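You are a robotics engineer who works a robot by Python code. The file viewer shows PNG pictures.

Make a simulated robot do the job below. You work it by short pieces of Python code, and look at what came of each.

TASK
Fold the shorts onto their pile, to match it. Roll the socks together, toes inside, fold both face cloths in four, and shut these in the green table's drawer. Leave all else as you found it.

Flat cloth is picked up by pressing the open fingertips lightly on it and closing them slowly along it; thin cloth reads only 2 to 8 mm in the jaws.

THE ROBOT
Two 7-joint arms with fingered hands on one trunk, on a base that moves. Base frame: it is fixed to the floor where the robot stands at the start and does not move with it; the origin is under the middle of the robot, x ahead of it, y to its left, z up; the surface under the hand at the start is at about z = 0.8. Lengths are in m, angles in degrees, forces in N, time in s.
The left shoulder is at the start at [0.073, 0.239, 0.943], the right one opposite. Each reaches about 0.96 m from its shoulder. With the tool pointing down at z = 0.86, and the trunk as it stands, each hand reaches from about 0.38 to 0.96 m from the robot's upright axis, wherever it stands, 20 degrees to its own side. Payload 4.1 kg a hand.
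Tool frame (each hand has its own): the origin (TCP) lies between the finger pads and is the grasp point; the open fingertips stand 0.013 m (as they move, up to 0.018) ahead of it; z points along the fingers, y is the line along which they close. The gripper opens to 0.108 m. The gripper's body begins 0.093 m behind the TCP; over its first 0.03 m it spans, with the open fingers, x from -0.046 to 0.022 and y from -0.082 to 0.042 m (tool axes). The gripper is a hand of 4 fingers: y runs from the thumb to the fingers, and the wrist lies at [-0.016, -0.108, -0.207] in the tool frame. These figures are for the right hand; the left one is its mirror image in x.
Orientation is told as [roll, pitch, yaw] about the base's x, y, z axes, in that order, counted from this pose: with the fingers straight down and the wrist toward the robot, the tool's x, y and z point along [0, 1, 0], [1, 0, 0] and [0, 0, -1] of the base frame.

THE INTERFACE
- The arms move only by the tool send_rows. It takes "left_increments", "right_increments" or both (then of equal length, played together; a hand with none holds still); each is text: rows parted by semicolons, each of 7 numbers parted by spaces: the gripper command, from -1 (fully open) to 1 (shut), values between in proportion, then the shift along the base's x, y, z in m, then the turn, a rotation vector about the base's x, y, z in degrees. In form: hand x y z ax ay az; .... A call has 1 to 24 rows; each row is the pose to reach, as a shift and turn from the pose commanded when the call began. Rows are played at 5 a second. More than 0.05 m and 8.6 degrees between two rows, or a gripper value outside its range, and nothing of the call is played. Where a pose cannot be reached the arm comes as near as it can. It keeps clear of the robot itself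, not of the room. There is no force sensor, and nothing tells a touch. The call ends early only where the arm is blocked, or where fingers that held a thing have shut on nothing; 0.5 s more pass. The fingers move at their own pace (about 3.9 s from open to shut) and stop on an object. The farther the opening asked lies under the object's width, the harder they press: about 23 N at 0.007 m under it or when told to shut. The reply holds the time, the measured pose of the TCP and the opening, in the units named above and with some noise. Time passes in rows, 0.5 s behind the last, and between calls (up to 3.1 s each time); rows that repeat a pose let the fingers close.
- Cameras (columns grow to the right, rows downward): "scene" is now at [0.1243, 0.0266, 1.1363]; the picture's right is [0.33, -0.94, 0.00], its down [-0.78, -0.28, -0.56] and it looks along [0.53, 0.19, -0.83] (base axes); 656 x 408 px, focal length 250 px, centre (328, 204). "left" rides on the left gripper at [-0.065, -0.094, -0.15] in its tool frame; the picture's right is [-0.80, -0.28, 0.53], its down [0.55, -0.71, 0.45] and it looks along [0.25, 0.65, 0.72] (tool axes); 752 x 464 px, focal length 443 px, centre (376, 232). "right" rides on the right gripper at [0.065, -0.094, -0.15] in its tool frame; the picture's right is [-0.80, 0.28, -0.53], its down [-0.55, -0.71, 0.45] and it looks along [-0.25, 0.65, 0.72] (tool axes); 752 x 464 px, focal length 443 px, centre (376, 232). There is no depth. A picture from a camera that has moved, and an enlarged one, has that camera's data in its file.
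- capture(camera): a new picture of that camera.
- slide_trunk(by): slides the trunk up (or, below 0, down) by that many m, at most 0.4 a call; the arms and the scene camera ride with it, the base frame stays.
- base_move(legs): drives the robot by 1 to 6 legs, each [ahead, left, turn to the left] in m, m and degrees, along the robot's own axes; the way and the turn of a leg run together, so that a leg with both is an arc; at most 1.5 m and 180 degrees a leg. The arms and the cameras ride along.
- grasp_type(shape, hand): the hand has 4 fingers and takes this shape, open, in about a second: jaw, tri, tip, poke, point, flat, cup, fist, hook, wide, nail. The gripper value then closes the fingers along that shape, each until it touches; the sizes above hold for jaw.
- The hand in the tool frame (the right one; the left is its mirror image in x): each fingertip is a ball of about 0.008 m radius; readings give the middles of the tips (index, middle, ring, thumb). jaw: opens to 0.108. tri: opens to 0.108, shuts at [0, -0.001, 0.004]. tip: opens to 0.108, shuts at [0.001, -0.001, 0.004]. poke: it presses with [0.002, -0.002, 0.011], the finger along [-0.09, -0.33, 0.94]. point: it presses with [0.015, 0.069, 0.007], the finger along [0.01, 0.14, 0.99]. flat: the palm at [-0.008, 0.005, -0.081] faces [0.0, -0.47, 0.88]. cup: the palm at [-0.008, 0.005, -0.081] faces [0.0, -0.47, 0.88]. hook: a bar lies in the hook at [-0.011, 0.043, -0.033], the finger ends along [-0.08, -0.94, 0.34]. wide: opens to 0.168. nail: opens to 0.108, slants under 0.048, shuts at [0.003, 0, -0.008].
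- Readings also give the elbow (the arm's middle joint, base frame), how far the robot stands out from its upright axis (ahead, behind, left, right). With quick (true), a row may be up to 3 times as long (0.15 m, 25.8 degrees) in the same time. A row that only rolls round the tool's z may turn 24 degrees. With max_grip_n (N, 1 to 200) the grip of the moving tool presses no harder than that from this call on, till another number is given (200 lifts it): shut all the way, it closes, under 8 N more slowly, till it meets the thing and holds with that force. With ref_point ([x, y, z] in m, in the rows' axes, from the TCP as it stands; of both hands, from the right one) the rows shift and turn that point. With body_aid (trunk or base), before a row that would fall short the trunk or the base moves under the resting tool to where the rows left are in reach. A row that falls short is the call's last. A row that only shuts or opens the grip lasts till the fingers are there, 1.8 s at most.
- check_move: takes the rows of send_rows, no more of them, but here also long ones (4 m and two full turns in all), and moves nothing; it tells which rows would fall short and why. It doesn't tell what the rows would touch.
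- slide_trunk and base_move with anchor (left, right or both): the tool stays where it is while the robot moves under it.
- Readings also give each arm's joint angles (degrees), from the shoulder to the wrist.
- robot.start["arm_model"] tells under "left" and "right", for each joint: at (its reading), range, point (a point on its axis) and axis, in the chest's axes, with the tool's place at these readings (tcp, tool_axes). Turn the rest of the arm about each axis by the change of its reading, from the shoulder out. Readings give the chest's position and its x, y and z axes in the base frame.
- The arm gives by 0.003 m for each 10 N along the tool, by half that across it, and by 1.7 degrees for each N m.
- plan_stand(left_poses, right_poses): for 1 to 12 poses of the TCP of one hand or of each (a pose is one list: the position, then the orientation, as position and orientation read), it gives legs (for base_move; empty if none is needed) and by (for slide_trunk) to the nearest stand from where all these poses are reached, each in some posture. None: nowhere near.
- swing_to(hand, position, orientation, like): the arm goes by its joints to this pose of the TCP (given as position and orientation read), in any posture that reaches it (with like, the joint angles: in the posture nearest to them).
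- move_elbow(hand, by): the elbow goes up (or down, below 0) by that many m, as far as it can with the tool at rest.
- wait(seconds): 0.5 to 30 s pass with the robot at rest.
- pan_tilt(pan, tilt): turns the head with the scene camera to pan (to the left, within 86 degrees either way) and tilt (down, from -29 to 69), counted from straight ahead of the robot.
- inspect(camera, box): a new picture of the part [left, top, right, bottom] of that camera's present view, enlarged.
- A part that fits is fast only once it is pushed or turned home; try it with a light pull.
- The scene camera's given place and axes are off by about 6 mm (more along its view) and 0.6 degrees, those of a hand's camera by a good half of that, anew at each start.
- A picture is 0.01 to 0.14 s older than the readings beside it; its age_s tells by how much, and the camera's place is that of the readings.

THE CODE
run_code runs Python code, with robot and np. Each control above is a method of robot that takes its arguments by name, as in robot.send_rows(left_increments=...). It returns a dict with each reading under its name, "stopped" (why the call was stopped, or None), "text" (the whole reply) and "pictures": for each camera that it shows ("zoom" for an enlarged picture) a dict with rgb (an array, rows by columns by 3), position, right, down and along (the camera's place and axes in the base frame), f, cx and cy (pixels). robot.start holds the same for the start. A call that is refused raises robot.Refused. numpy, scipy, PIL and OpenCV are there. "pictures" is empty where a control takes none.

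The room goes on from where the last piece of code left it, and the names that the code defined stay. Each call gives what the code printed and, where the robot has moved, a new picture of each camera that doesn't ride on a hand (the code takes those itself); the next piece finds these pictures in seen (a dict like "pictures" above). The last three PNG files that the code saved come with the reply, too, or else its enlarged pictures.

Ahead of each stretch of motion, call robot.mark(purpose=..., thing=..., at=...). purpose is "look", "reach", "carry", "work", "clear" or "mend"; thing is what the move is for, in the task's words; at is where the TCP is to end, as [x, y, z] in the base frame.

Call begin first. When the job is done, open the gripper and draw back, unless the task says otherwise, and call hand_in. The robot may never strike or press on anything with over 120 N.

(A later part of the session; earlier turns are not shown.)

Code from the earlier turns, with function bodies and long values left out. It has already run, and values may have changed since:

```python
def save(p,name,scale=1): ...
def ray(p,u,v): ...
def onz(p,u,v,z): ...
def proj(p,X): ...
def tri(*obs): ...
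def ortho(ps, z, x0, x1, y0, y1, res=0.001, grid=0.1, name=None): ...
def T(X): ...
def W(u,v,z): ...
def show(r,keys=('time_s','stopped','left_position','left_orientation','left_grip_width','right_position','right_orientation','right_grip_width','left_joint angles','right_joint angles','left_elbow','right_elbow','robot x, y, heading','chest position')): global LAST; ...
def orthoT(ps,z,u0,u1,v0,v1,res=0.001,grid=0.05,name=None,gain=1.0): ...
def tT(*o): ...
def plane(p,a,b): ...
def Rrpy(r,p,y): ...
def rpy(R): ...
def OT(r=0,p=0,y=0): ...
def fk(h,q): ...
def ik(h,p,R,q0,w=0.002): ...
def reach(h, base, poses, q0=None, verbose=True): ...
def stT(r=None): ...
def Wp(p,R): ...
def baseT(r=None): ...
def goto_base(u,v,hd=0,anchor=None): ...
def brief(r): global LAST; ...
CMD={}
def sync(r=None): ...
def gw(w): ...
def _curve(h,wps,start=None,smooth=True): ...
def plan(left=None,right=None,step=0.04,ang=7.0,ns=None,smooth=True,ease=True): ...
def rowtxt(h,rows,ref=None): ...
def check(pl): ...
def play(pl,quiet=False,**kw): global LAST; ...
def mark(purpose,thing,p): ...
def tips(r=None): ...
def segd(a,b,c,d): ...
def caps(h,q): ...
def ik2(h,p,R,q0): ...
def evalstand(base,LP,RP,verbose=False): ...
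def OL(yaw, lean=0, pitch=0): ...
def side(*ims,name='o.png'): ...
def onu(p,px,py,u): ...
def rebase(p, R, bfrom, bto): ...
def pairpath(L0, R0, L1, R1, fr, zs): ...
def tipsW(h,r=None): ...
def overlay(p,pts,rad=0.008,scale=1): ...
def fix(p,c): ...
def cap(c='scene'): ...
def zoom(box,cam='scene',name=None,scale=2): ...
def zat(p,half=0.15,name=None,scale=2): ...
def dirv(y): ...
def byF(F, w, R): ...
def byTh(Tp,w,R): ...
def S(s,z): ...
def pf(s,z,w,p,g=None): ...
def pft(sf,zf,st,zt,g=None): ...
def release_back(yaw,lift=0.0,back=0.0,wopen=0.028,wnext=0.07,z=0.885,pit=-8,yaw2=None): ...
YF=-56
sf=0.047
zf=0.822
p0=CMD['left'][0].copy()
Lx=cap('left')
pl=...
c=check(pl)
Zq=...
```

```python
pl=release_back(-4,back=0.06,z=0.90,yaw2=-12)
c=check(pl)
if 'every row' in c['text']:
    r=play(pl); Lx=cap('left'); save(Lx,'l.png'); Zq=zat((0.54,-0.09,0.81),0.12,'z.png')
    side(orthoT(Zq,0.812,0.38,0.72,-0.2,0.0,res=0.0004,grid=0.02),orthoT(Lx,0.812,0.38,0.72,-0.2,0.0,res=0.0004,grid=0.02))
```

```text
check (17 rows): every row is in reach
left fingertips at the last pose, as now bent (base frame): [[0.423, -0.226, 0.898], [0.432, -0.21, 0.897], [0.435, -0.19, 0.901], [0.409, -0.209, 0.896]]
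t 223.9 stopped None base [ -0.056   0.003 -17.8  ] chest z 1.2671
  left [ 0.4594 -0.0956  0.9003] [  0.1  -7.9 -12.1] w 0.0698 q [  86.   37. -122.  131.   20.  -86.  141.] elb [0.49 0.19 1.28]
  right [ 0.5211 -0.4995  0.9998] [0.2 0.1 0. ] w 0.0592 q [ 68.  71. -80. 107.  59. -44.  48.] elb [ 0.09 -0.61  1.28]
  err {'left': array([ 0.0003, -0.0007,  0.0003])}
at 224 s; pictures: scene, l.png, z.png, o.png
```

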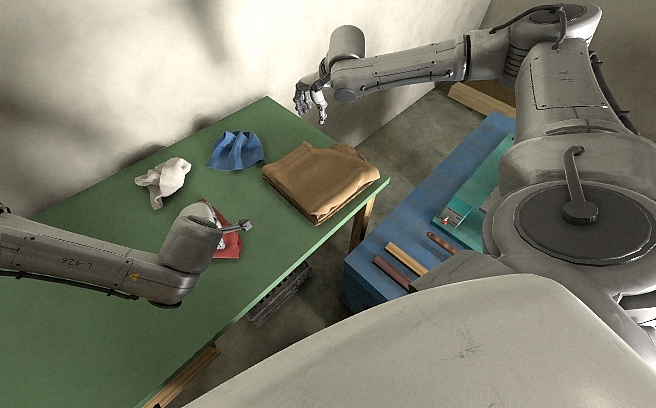

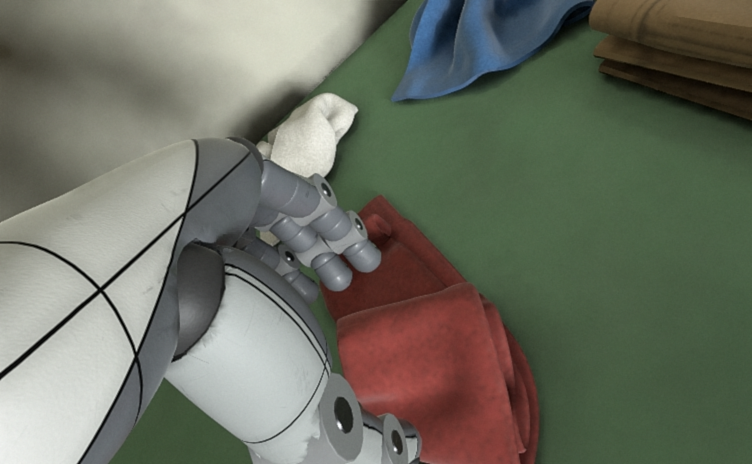

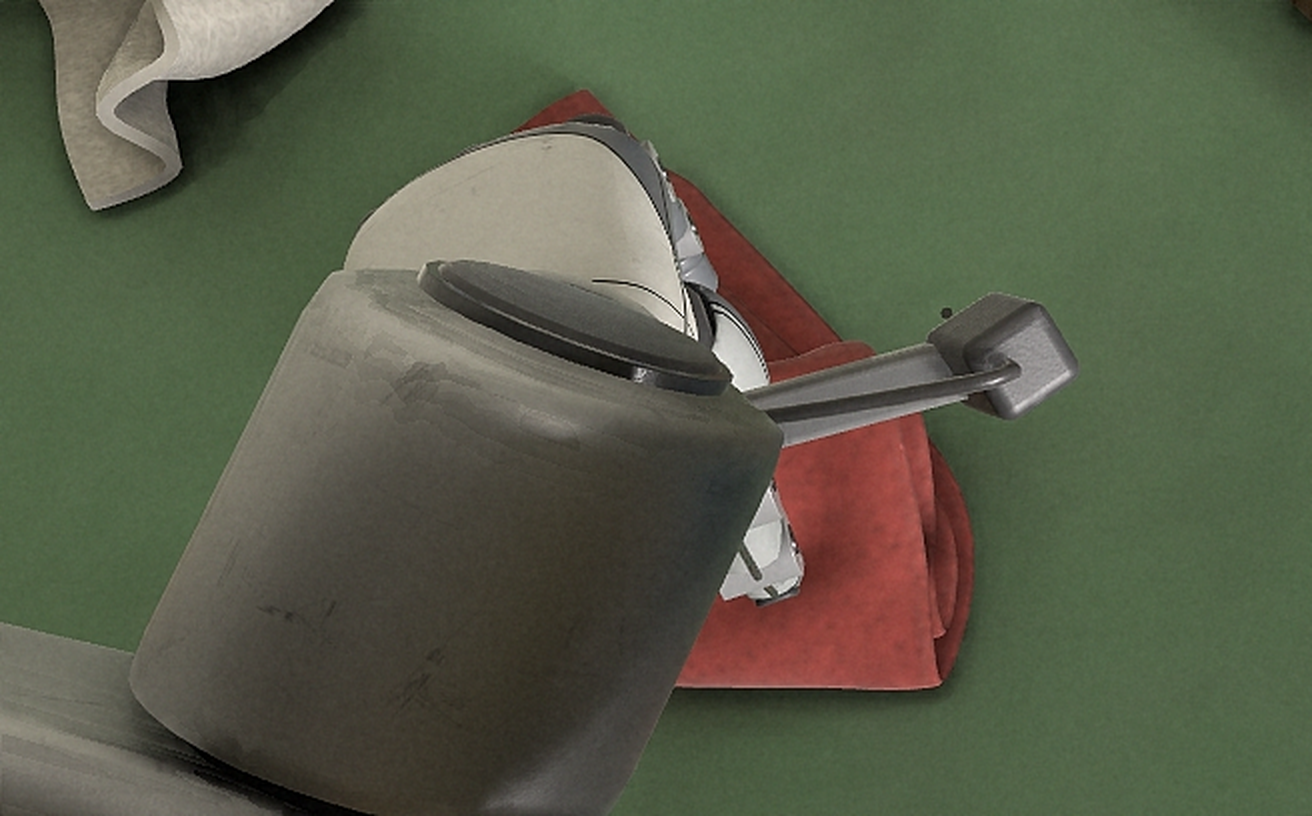

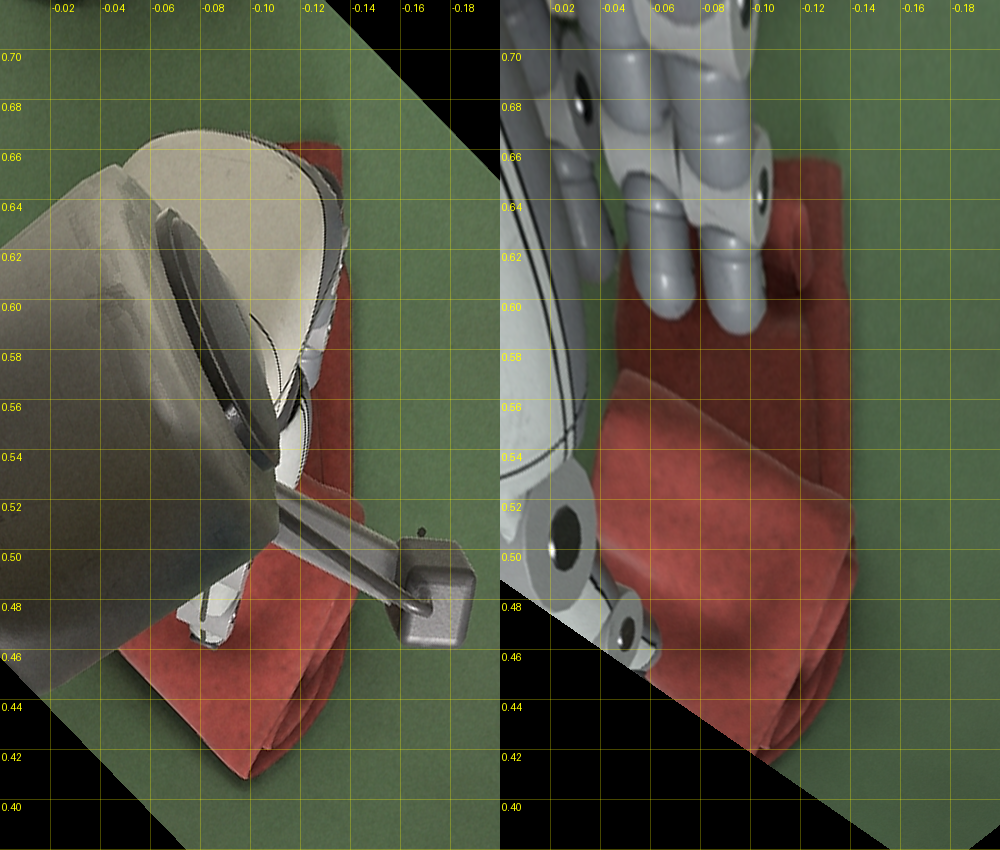

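```python
YF=-36; df=dirv(YF); N0=np.array([0.449,-0.062,0])
mark('work','the socks',tuple(S(0.05,0.835)))
sf=0.067; zf=0.827
pl=plan(left=[pft(sf,0.868,-0.022,0.85),pft(sf,zf,-0.02,0.808)],ns=[5,5])
c=check(pl); r=play(pl); tips(); Zq=zat(S(0.04,0.81),0.09,'z0.png')
pl=plan(left=[pft(sf,zf,0.004,0.808),pft(sf,zf,0.019,0.813),pft(sf,zf,0.029,0.825),pft(sf,zf,0.04,0.835),pft(sf,zf,0.043,0.835,g=1.0)],ns=[5,3,3,4,1],smooth=False)
c=check(pl); r=play(pl,max_grip_n=14); tips(); save(cap('left'),'l.png'); Zq=zat(S(0.05,0.81),0.09,'z.png')
```

```text
check (10 rows): every row is in reach
left fingertips at the last pose, as now bent (base frame): [[0.45, -0.234, 0.827], [0.466, -0.223, 0.827], [0.479, -0.211, 0.831], [0.409, -0.161, 0.809]]
t 226.4 stopped None base [ -0.056   0.003 -17.8  ] chest z 1.2697
  left [ 0.4674 -0.0746  0.8226] [  0.  -12.4 -36. ] w 0.075 q [  72.   44. -127.  119.  -13.  -66.  128.] elb [0.47 0.27 1.21]
  right [ 0.5207 -0.499   1.0002] [ 0.1  0.1 -0. ] w 0.0592 q [ 68.  71. -80. 106.  58. -44.  48.] elb [ 0.09 -0.61  1.28]
  err {'left': array([0.    , 0.0007, 0.0012])}
left tool [[-0.009, 0.0452, 0.0043], [0.0102, 0.0457, 0.0034], [0.0284, 0.0449, 0.0], [0.0049, -0.044, 0.0027]] 
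   z [0.8201 0.8211 0.8242 0.8025]
right tool [[0.0089, 0.0377, 0.005], [-0.0092, 0.0379, 0.0045], [-0.028, 0.0378, 0.0001], [-0.0039, -0.0383, 0.0025]] 
   z [0.9871 0.9876 0.992  0.9898]
check (16 rows): every row is in reach
left fingertips at the last pose, as now bent (base frame): [[0.471, -0.26, 0.817], [0.486, -0.248, 0.817], [0.501, -0.238, 0.821], [0.429, -0.186, 0.846]]
t 230.1 stopped None base [ -0.056   0.003 -17.8  ] chest z 1.2714
  left [ 0.495  -0.0952  0.8349] [  0.2  18.3 -36.1] w 0.017 q [  90.   37. -126.  111.   43.  -40.  102.] elb [0.49 0.18 1.31]
  right [ 0.5207 -0.4996  0.9998] [0.2 0.1 0. ] w 0.0592 q [ 67.  71. -80. 106.  58. -44.  48.] elb [ 0.09 -0.61  1.28]
  err {'left': array([ 0.0004, -0.0001,  0.0001])}
left tool [[-0.0092, 0.0153, 0.0025], [0.0103, 0.017, 0.0045], [0.0282, 0.0136, -0.0001], [-0.0012, -0.011, 0.0018]] 
   z [0.8197 0.8173 0.8228 0.8286]
right tool [[0.0089, 0.0377, 0.005], [-0.0092, 0.0379, 0.0045], [-0.028, 0.0378, 0.0001], [-0.0039, -0.0383, 0.0025]] 
   z [0.9868 0.9872 0.9915 0.9894]
at 230 s; pictures: scene, z0.png, l.png, z.png
```

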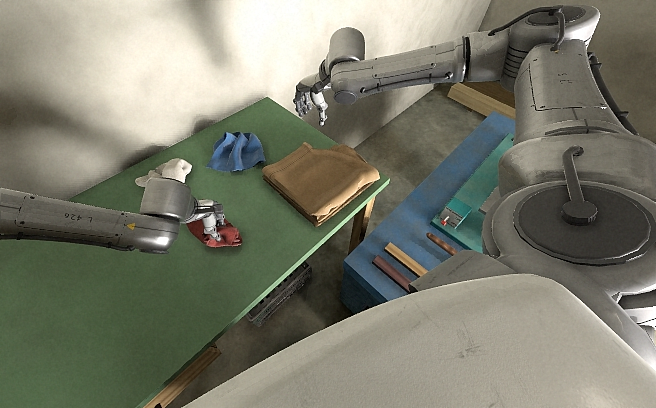

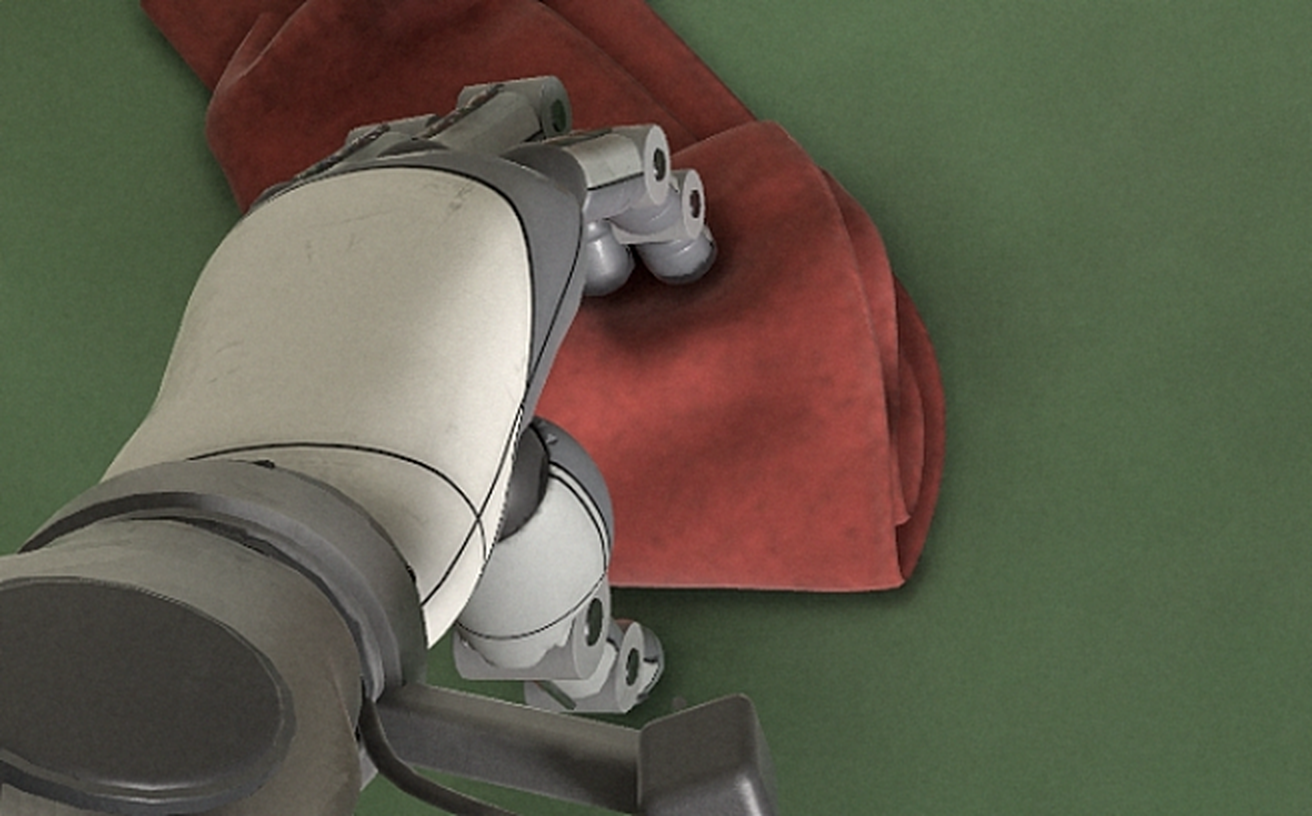

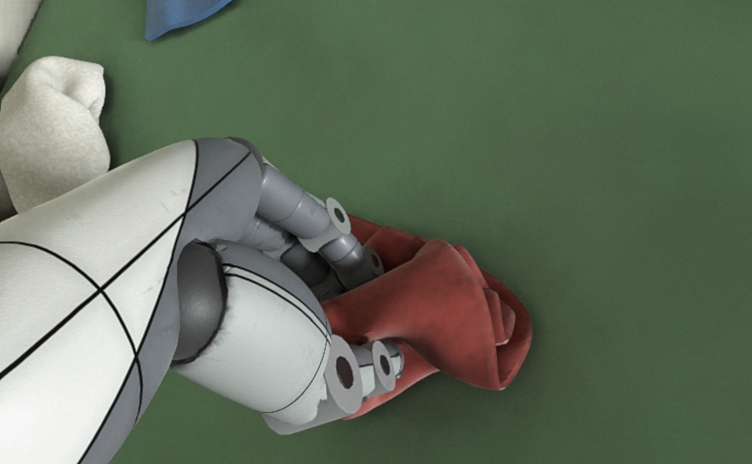

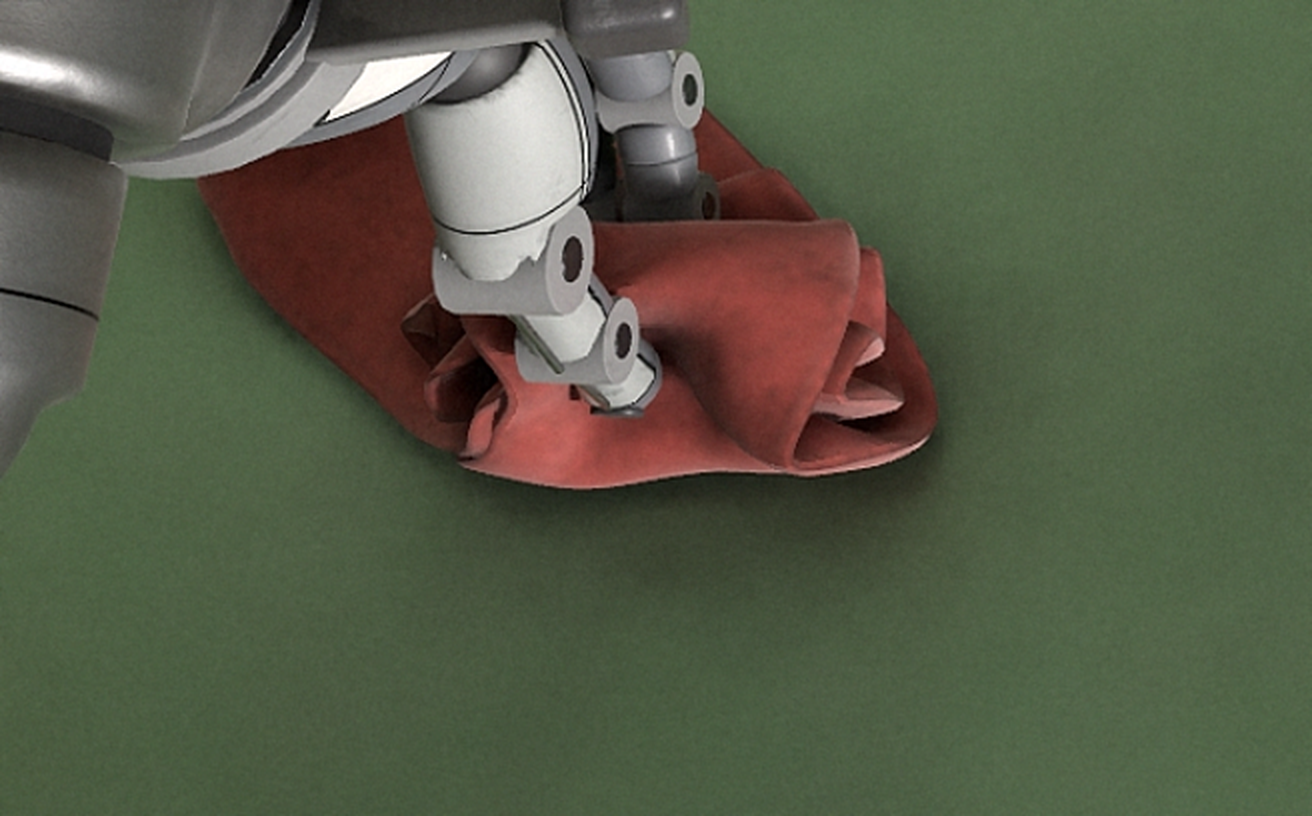

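```python
mark('mend','the socks',(0.56,-0.10,1.01))
pl=plan(left=[((0.505,-0.098,0.88),OL(-30,0,24)),((0.54,-0.10,0.95),OL(-20,0,30)),((0.565,-0.10,1.01),OL(-14,0,34))],step=0.025)
c=check(pl)
if 'every row' in c['text']:
    r=play(pl); tips(); save(cap('left'),'l.png'); Zq=zat((0.56,-0.1,0.92),0.14,'z.png'); save(cap('right'),'r.png')
```

```text
check (8 rows): every row is in reach
left fingertips at the last pose, as now bent (base frame): [[0.524, -0.258, 0.999], [0.533, -0.242, 0.998], [0.542, -0.226, 1.003], [0.509, -0.241, 1.015]]
t 232.5 stopped None base [ -0.056   0.003 -17.8  ] chest z 1.2712
  left [ 0.5647 -0.1001  1.0108] [  0.   34.1 -14.2] w 0.0164 q [ 106.   42. -114.   99.  106.  -54.   72.] elb [0.47 0.18 1.42]
  right [ 0.5207 -0.4997  0.9998] [0.2 0.1 0. ] w 0.0592 q [ 67.  71. -80. 107.  58. -44.  48.] elb [ 0.09 -0.61  1.28]
  err {'left': array([-0.0003, -0.0001,  0.0008])}
left tool [[-0.0082, 0.0148, 0.0027], [0.0099, 0.0163, 0.0033], [0.0274, 0.013, 0.0008], [-0.0012, -0.011, 0.0018]] 
   z [0.9923 0.9909 0.9948 1.0075]
right tool [[0.0089, 0.0377, 0.005], [-0.0092, 0.0379, 0.0045], [-0.028, 0.0378, 0.0001], [-0.0039, -0.0383, 0.0025]] 
   z [0.9868 0.9872 0.9915 0.9894]
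at 233 s; pictures: scene, l.png, z.png, r.png
```

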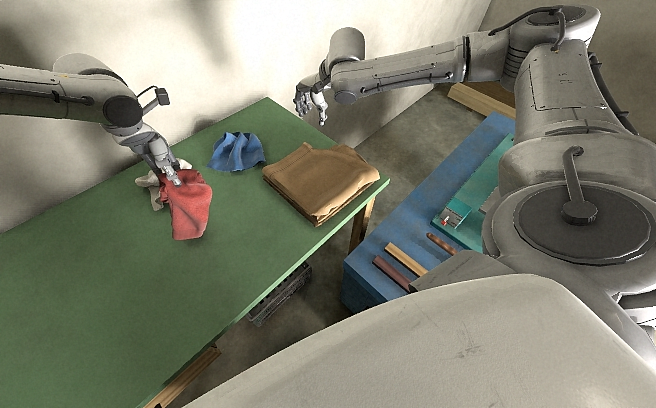

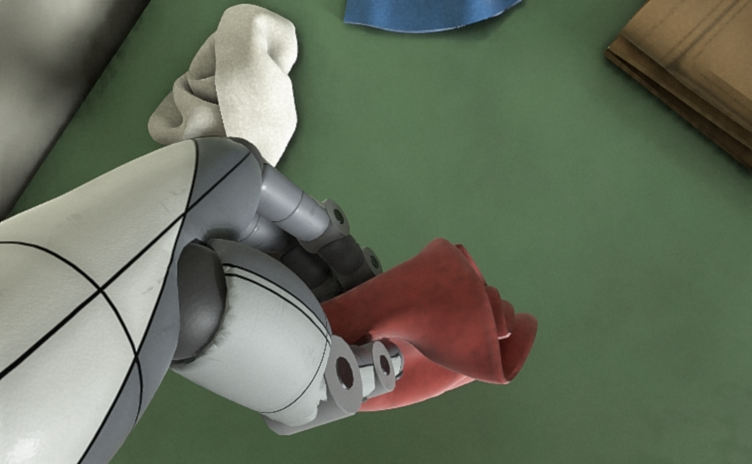

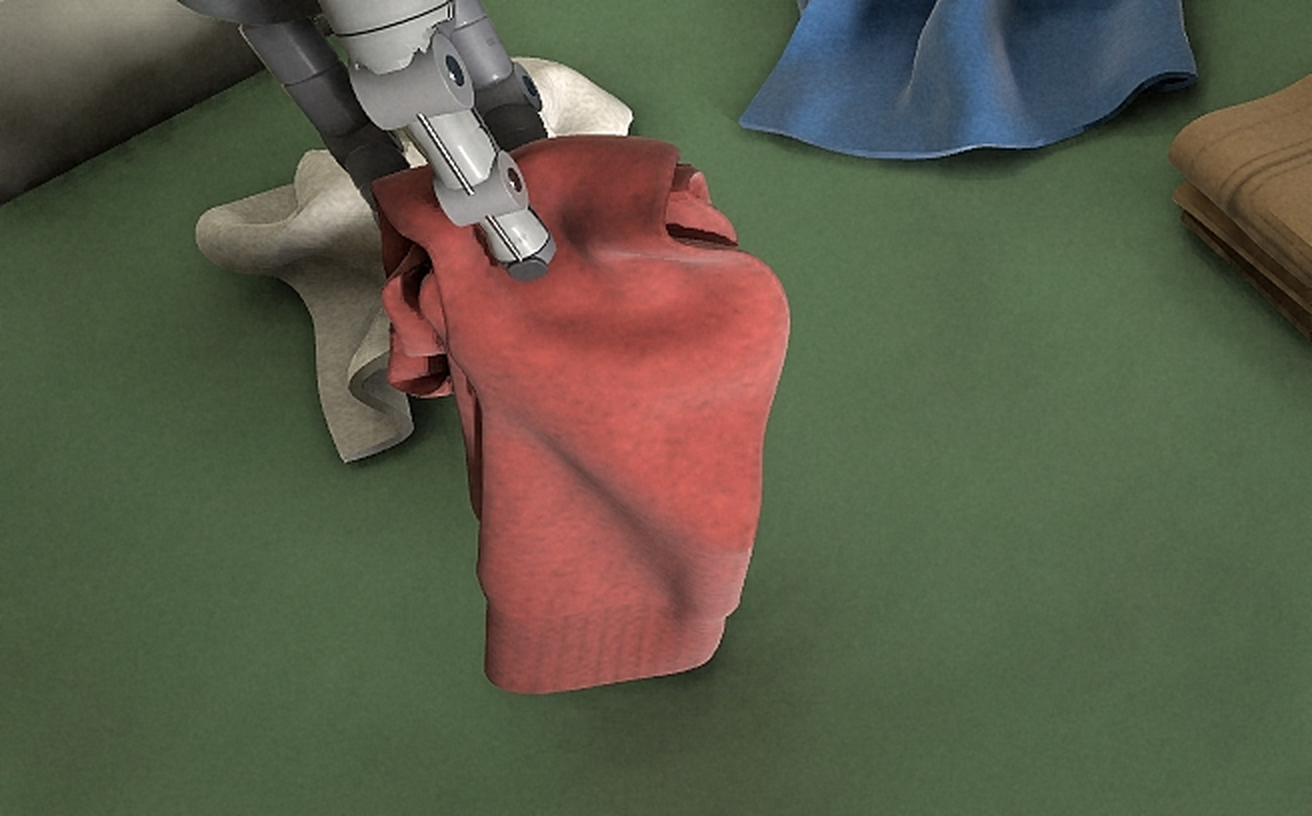

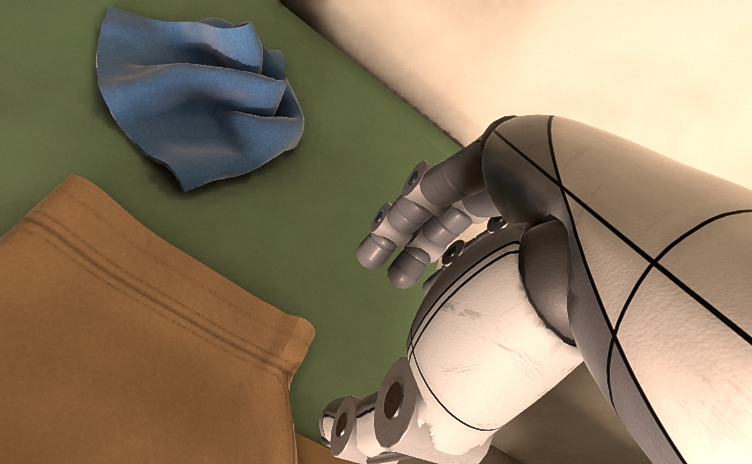

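```python
a=T(onz(Zq,495/2,690/2,0.825));b=T(onz(Zq,715/2,655/2,0.825)); e=b-a; print(a,b,np.degrees(np.arctan2(e[0],-e[1])))
YF=-22; df=dirv(YF); p0=CMD['left'][0].copy()
mark('work','the socks',tuple(p0-df*0.125+[0,0,-0.135]))
pl=plan(left=[(p0-df*0.015+[0,0,-0.025],),(p0-df*0.06+[0,0,-0.075],),(p0-df*0.125+[0,0,-0.135],OL(-14,0,36))],step=0.015)
c=check(pl)
if 'every row' in c['text']:
    r=play(pl); Lx=cap('left'); save(Lx,'l.png'); Zq=zat((0.52,-0.08,0.83),0.13,'z.png')
```

```text
[0.5787 0.0002 0.825 ] [ 0.5336 -0.0634  0.825 ] -35.28482748527899
check (13 rows): every row is in reach
left fingertips at the last pose, as now bent (base frame): [[0.424, -0.182, 0.864], [0.434, -0.167, 0.863], [0.442, -0.15, 0.867], [0.41, -0.166, 0.88]]
t 236.6 stopped None base [ -0.056   0.003 -17.8  ] chest z 1.2712
  left [ 0.4492 -0.0531  0.8747] [  0.1  35.7 -14. ] w 0.0164 q [  98.   40. -126.  118.   76.  -41.  102.] elb [0.48 0.19 1.36]
  right [ 0.5207 -0.4996  0.9999] [0.2 0.1 0. ] w 0.0592 q [ 68.  71. -80. 106.  58. -44.  48.] elb [ 0.09 -0.61  1.28]
  err {'left': array([ 0.0001,  0.    , -0.0003])}
at 237 s; pictures: scene, l.png, z.png
```

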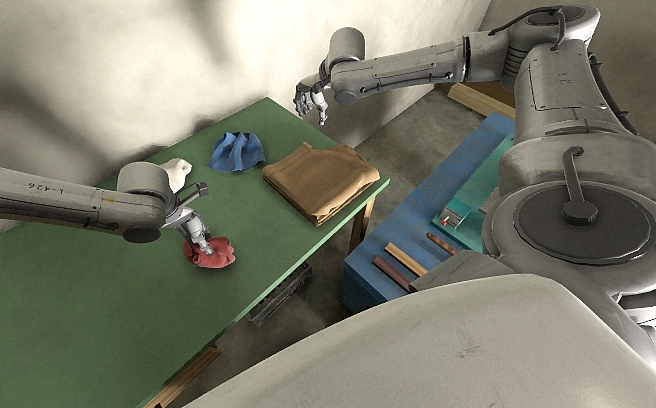

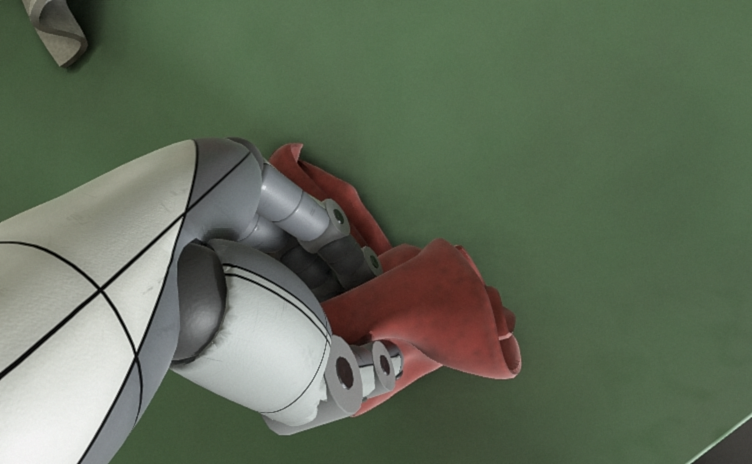

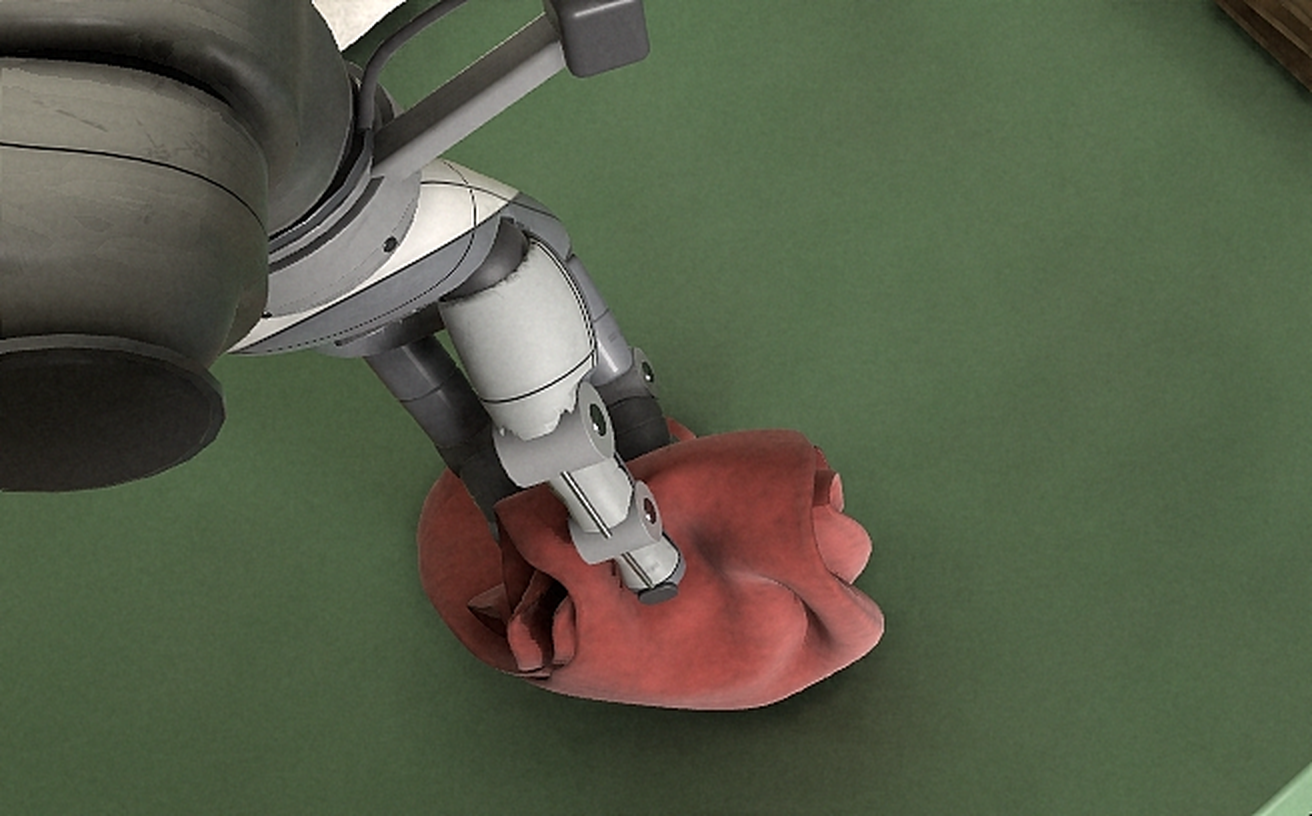

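```python
Lz=zoom([230,110,450,300],cam='left',name='l.png',scale=1.6)
print(T(onz(Lx,300,145,0.808)),T(onz(Lx,355,188,0.808)),T(onz(Lx,388,243,0.808)))
print([T(onz(Zq,x/2,y/2,0.806)) for x,y in [(448,468),(418,540),(440,620),(490,665),(690,432)]])
pl=plan(right=[((0.50,-0.42,0.96),OL(45,0,-15)),((0.50,-0.33,0.90),OL(85,0,-25))]); c=check(pl)
```

```text
[ 0.5568 -0.0798  0.808 ] [ 0.5142 -0.0833  0.808 ] [ 0.4788 -0.073   0.808 ]
[array([ 0.569 , -0.0215,  0.806 ]), array([ 0.5522, -0.0022,  0.806 ]), array([0.5219, 0.0063, 0.806 ]), array([0.4971, 0.0028, 0.806 ]), array([ 0.5236, -0.0838,  0.806 ])]
check (13 rows): every row is in reach
right fingertips at the last pose, as now bent (base frame): [[0.4, -0.414, 0.912], [0.417, -0.419, 0.913], [0.434, -0.427, 0.916], [0.388, -0.482, 0.881]]
at 237 s; pictures: scene, l.png
```

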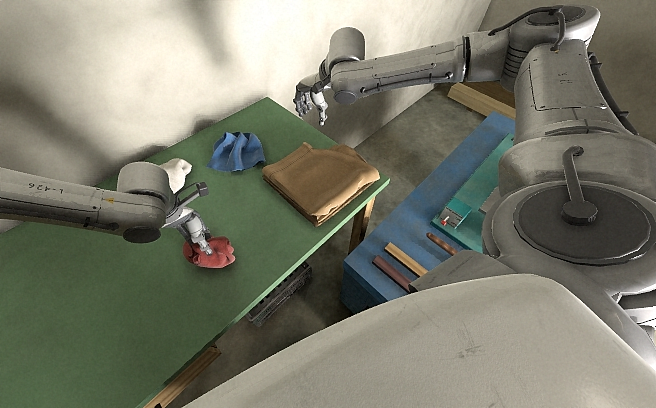

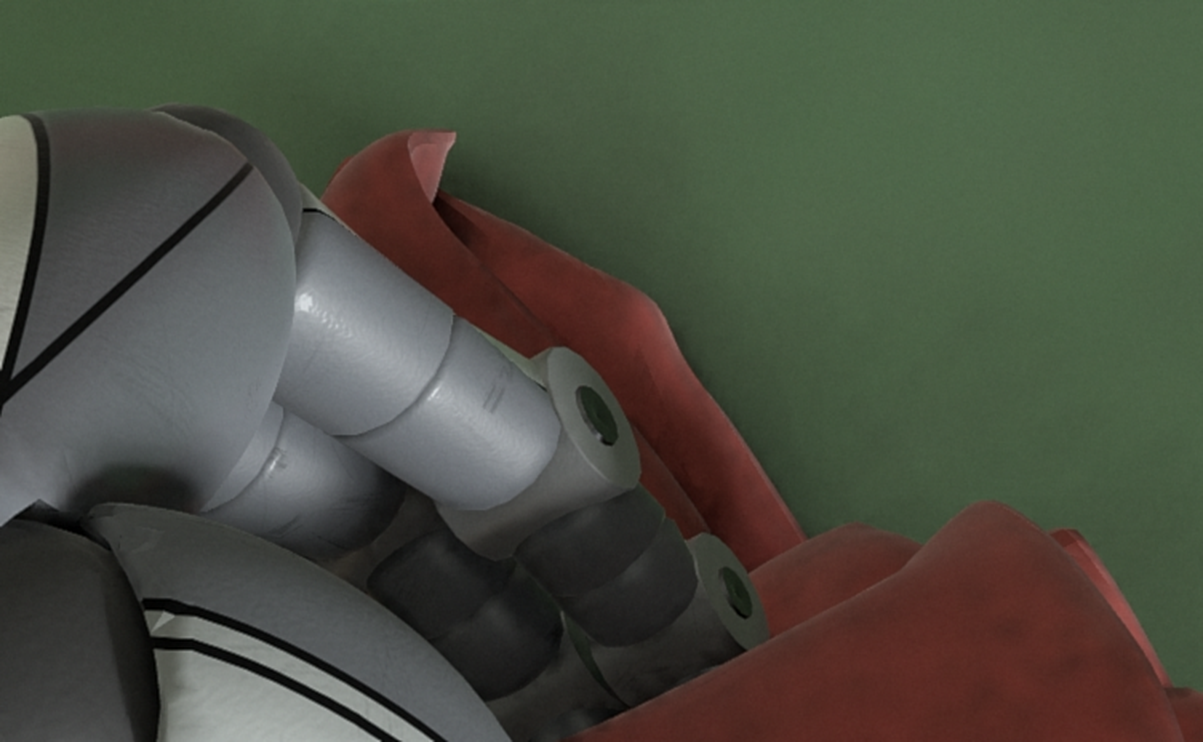

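```python
mark('work','the socks',(0.50,-0.045,0.852))
pl=plan(left=[((0.475,-0.047,0.872),OL(-14,0,46)),((0.497,-0.045,0.853),OL(-12,0,54))],step=0.008)
c=check(pl)
if 'every row' in c['text']:
    r=play(pl); tips(); Lx=cap('left'); save(Lx,'l.png'); Zq=zat((0.49,-0.045,0.83),0.10,'z.png')
```

```text
check (7 rows): every row is in reach
left fingertips at the last pose, as now bent (base frame): [[0.47, -0.185, 0.839], [0.478, -0.169, 0.838], [0.487, -0.153, 0.842], [0.46, -0.172, 0.861]]
t 238.8 stopped None base [ -0.056   0.003 -17.8  ] chest z 1.2708
  left [ 0.4976 -0.0446  0.8529] [  0.3  53.7 -11.8] w 0.0161 q [  89.   36. -116.   90.  115.  -54.   61.] elb [0.49 0.18 1.3 ]
  right [ 0.5205 -0.4996  1.0001] [0.2 0.1 0. ] w 0.0592 q [ 68.  71. -80. 107.  58. -44.  48.] elb [ 0.09 -0.61  1.28]
  err {'left': array([ 0.0006,  0.0004, -0.0001])}
left tool [[-0.0082, 0.0148, 0.0027], [0.0092, 0.0158, 0.0044], [0.0274, 0.013, 0.0008], [-0.0012, -0.011, 0.0018]] 
   z [0.8313 0.8296 0.834  0.8527]
right tool [[0.0089, 0.0377, 0.005], [-0.0092, 0.0379, 0.0045], [-0.028, 0.0378, 0.0001], [-0.0039, -0.0383, 0.0025]] 
   z [0.9871 0.9875 0.9918 0.9897]
at 239 s; pictures: scene, l.png, z.png
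```

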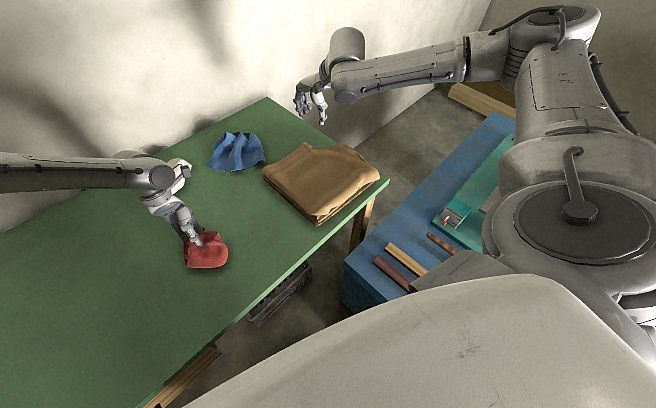

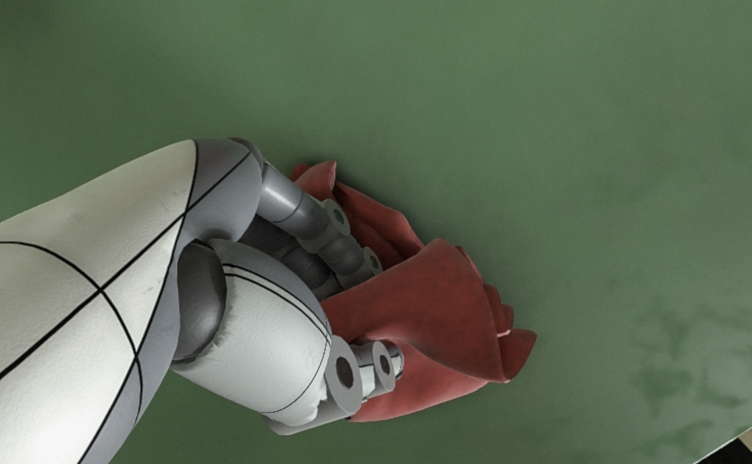

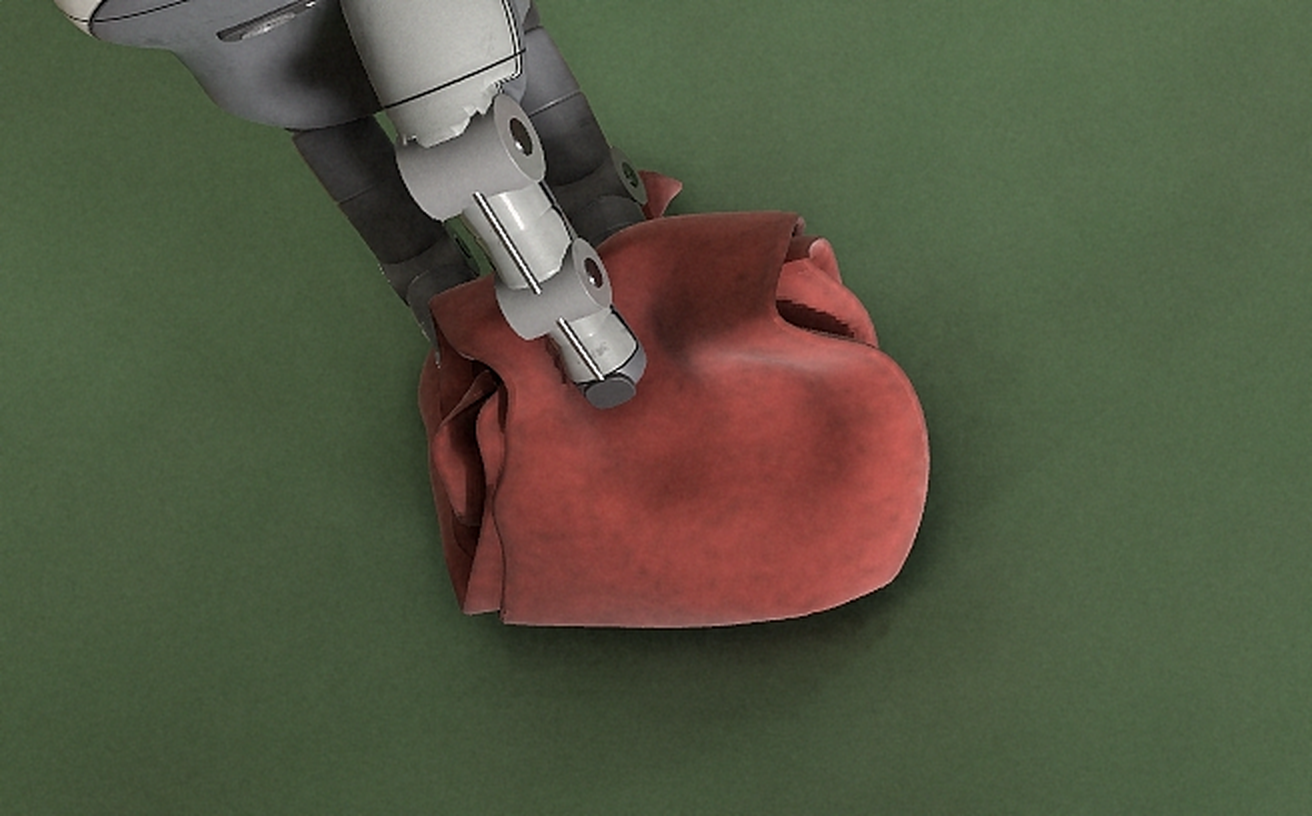

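```python
print(stT()); print(YF, df, N0)
p=zat((0.50,-0.05,0.83),0.13,'a.png')
```

```text
{'left': (array([ 0.4976, -0.0446,  0.8529]), array([[ 0.2086,  0.5795, -0.7878],
       [ 0.978 , -0.1211,  0.1699],
       [ 0.0031, -0.8059, -0.592 ]])), 'right': (array([ 0.5205, -0.4996,  1.0001]), array([[ 0.    ,  1.    , -0.0017],
       [ 1.    ,  0.    ,  0.0035],
       [ 0.0035, -0.0017, -1.    ]]))}
-22 [ 0.9272 -0.3746  0.    ] [ 0.449 -0.062  0.   ]
at 239 s; pictures: a.png
```

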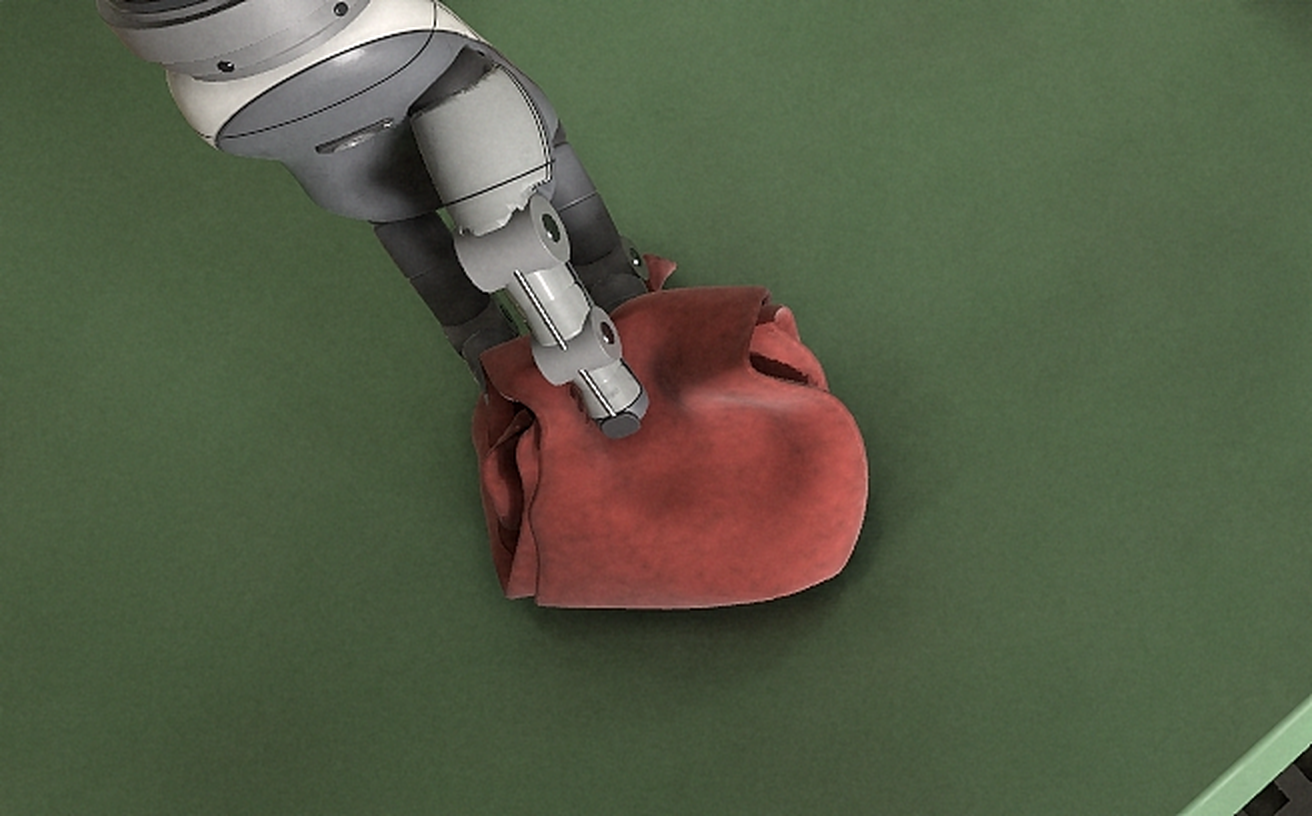

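```python
pl_=cap('left'); save(pl_,'l.png',1); pr_=cap('right'); save(pr_,'r.png',1); ps_=cap(); save(ps_,'s.png',2)
print(tips())
```

```text
left tool [[-0.0082, 0.0148, 0.0027], [0.0092, 0.0158, 0.0044], [0.0274, 0.013, 0.0008], [-0.0012, -0.011, 0.0018]] 
   z [0.8313 0.8296 0.834  0.8527]
right tool [[0.0089, 0.0377, 0.005], [-0.0092, 0.0379, 0.0045], [-0.028, 0.0378, 0.0001], [-0.0039, -0.0383, 0.0025]] 
   z [0.9871 0.9875 0.9918 0.9897]
None
at 239 s; pictures: l.png, r.png, s.png
```

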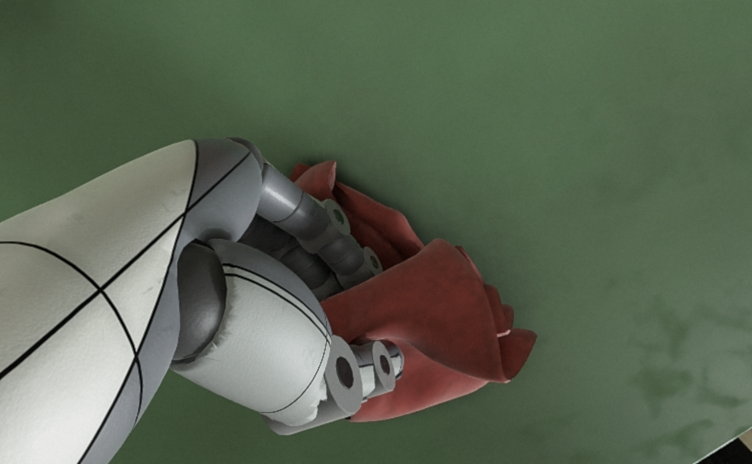

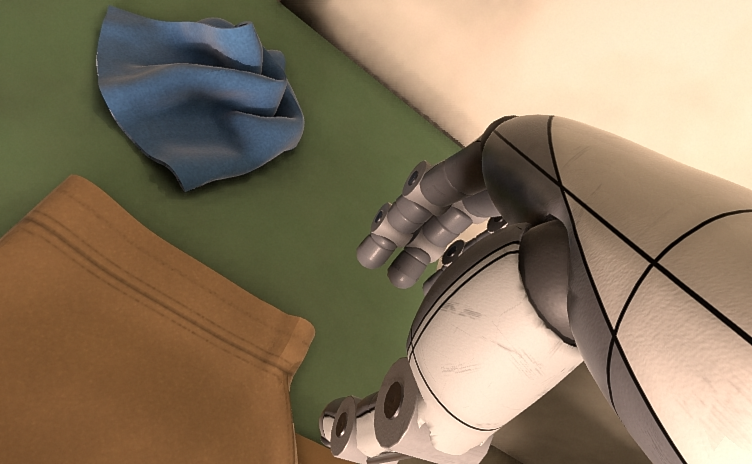

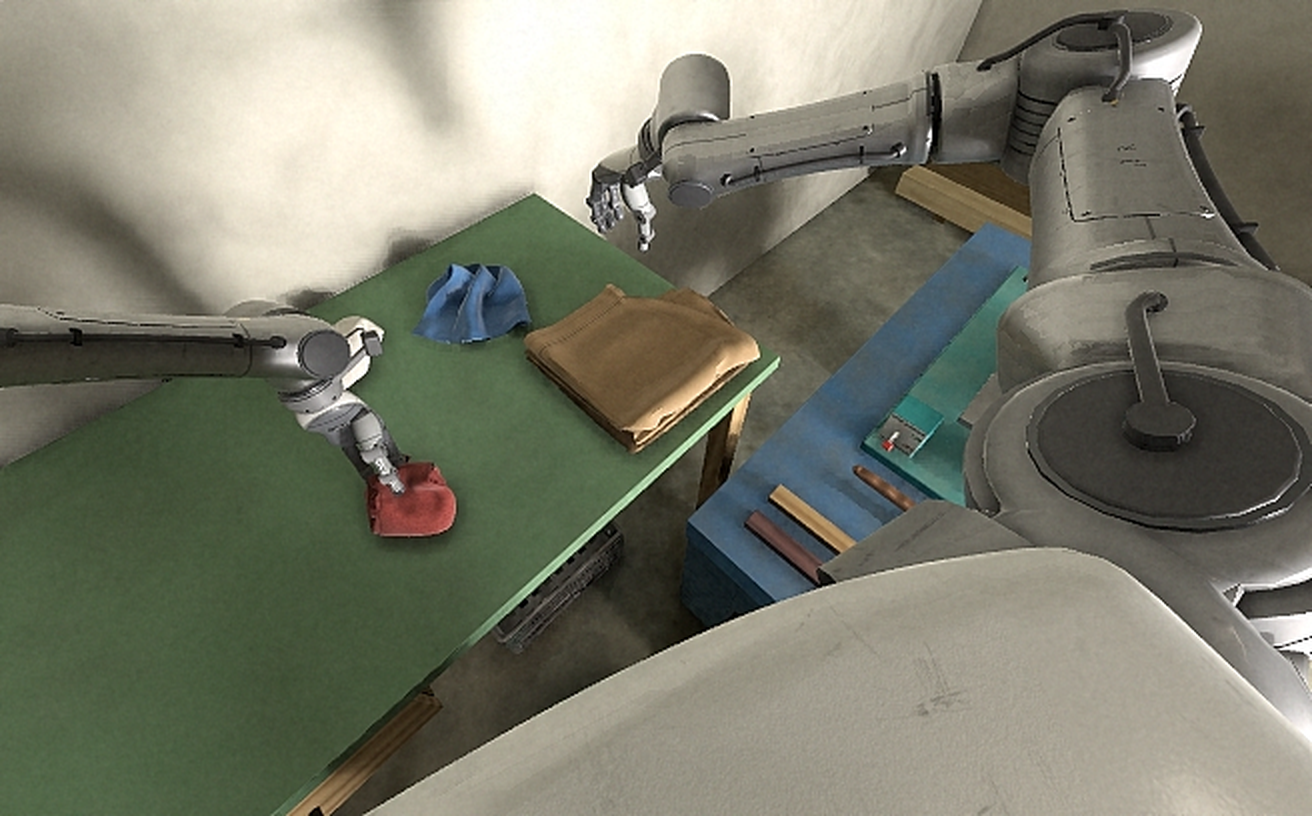

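```python
p,R=CMD['left']; d=dirv(-12)
p1=p+d*0.012+[0,0,-0.002]
mark('work','socks',p1)
r=play(plan(left=[(p1,None,None)],ns=[2]),quiet=True)
pl=release_back(-12,back=0.0,z=0.905)
c=check(pl); print(c['text'][:200])
mark('clear','socks',pl['left'][-1][0])
r=play(pl)
zat((0.50,-0.05,0.83),0.13,'a.png'); save(cap('left'),'l.png',1)
```

```text
check (17 rows): every row is in reach
left fingertips at the last pose, as now bent (base frame): [[0.487, -0.194, 0.903], [0.498, -0.179, 0.903], [0.503, -0.161, 0.906], [0.468, -0.176, 0.902]]
every row is in reach
left fingertips at the last pose, as now bent (base frame): [[0.487, -0.194, 0.903], [0.498, -0.179, 0.903], [0.503, -0.161, 0.906], [0.468, -0.176, 0.902]]
t 243.8 stopped None base [ -0.056   0.003 -17.8  ] chest z 1.2725
  left [ 0.5088 -0.0473  0.9056] [ -0.2  -8.  -12.2] w 0.0694 q [  86.   46. -125.  129.   14.  -77.  137.] elb [0.48 0.25 1.3 ]
  right [ 0.5209 -0.4991  1.0003] [ 0.1  0.1 -0. ] w 0.0592 q [ 67.  71. -80. 106.  58. -43.  48.] elb [ 0.09 -0.61  1.28]
  err {'left': array([0.0001, 0.0002, 0.0006])}
at 244 s; pictures: scene, a.png, l.png
```

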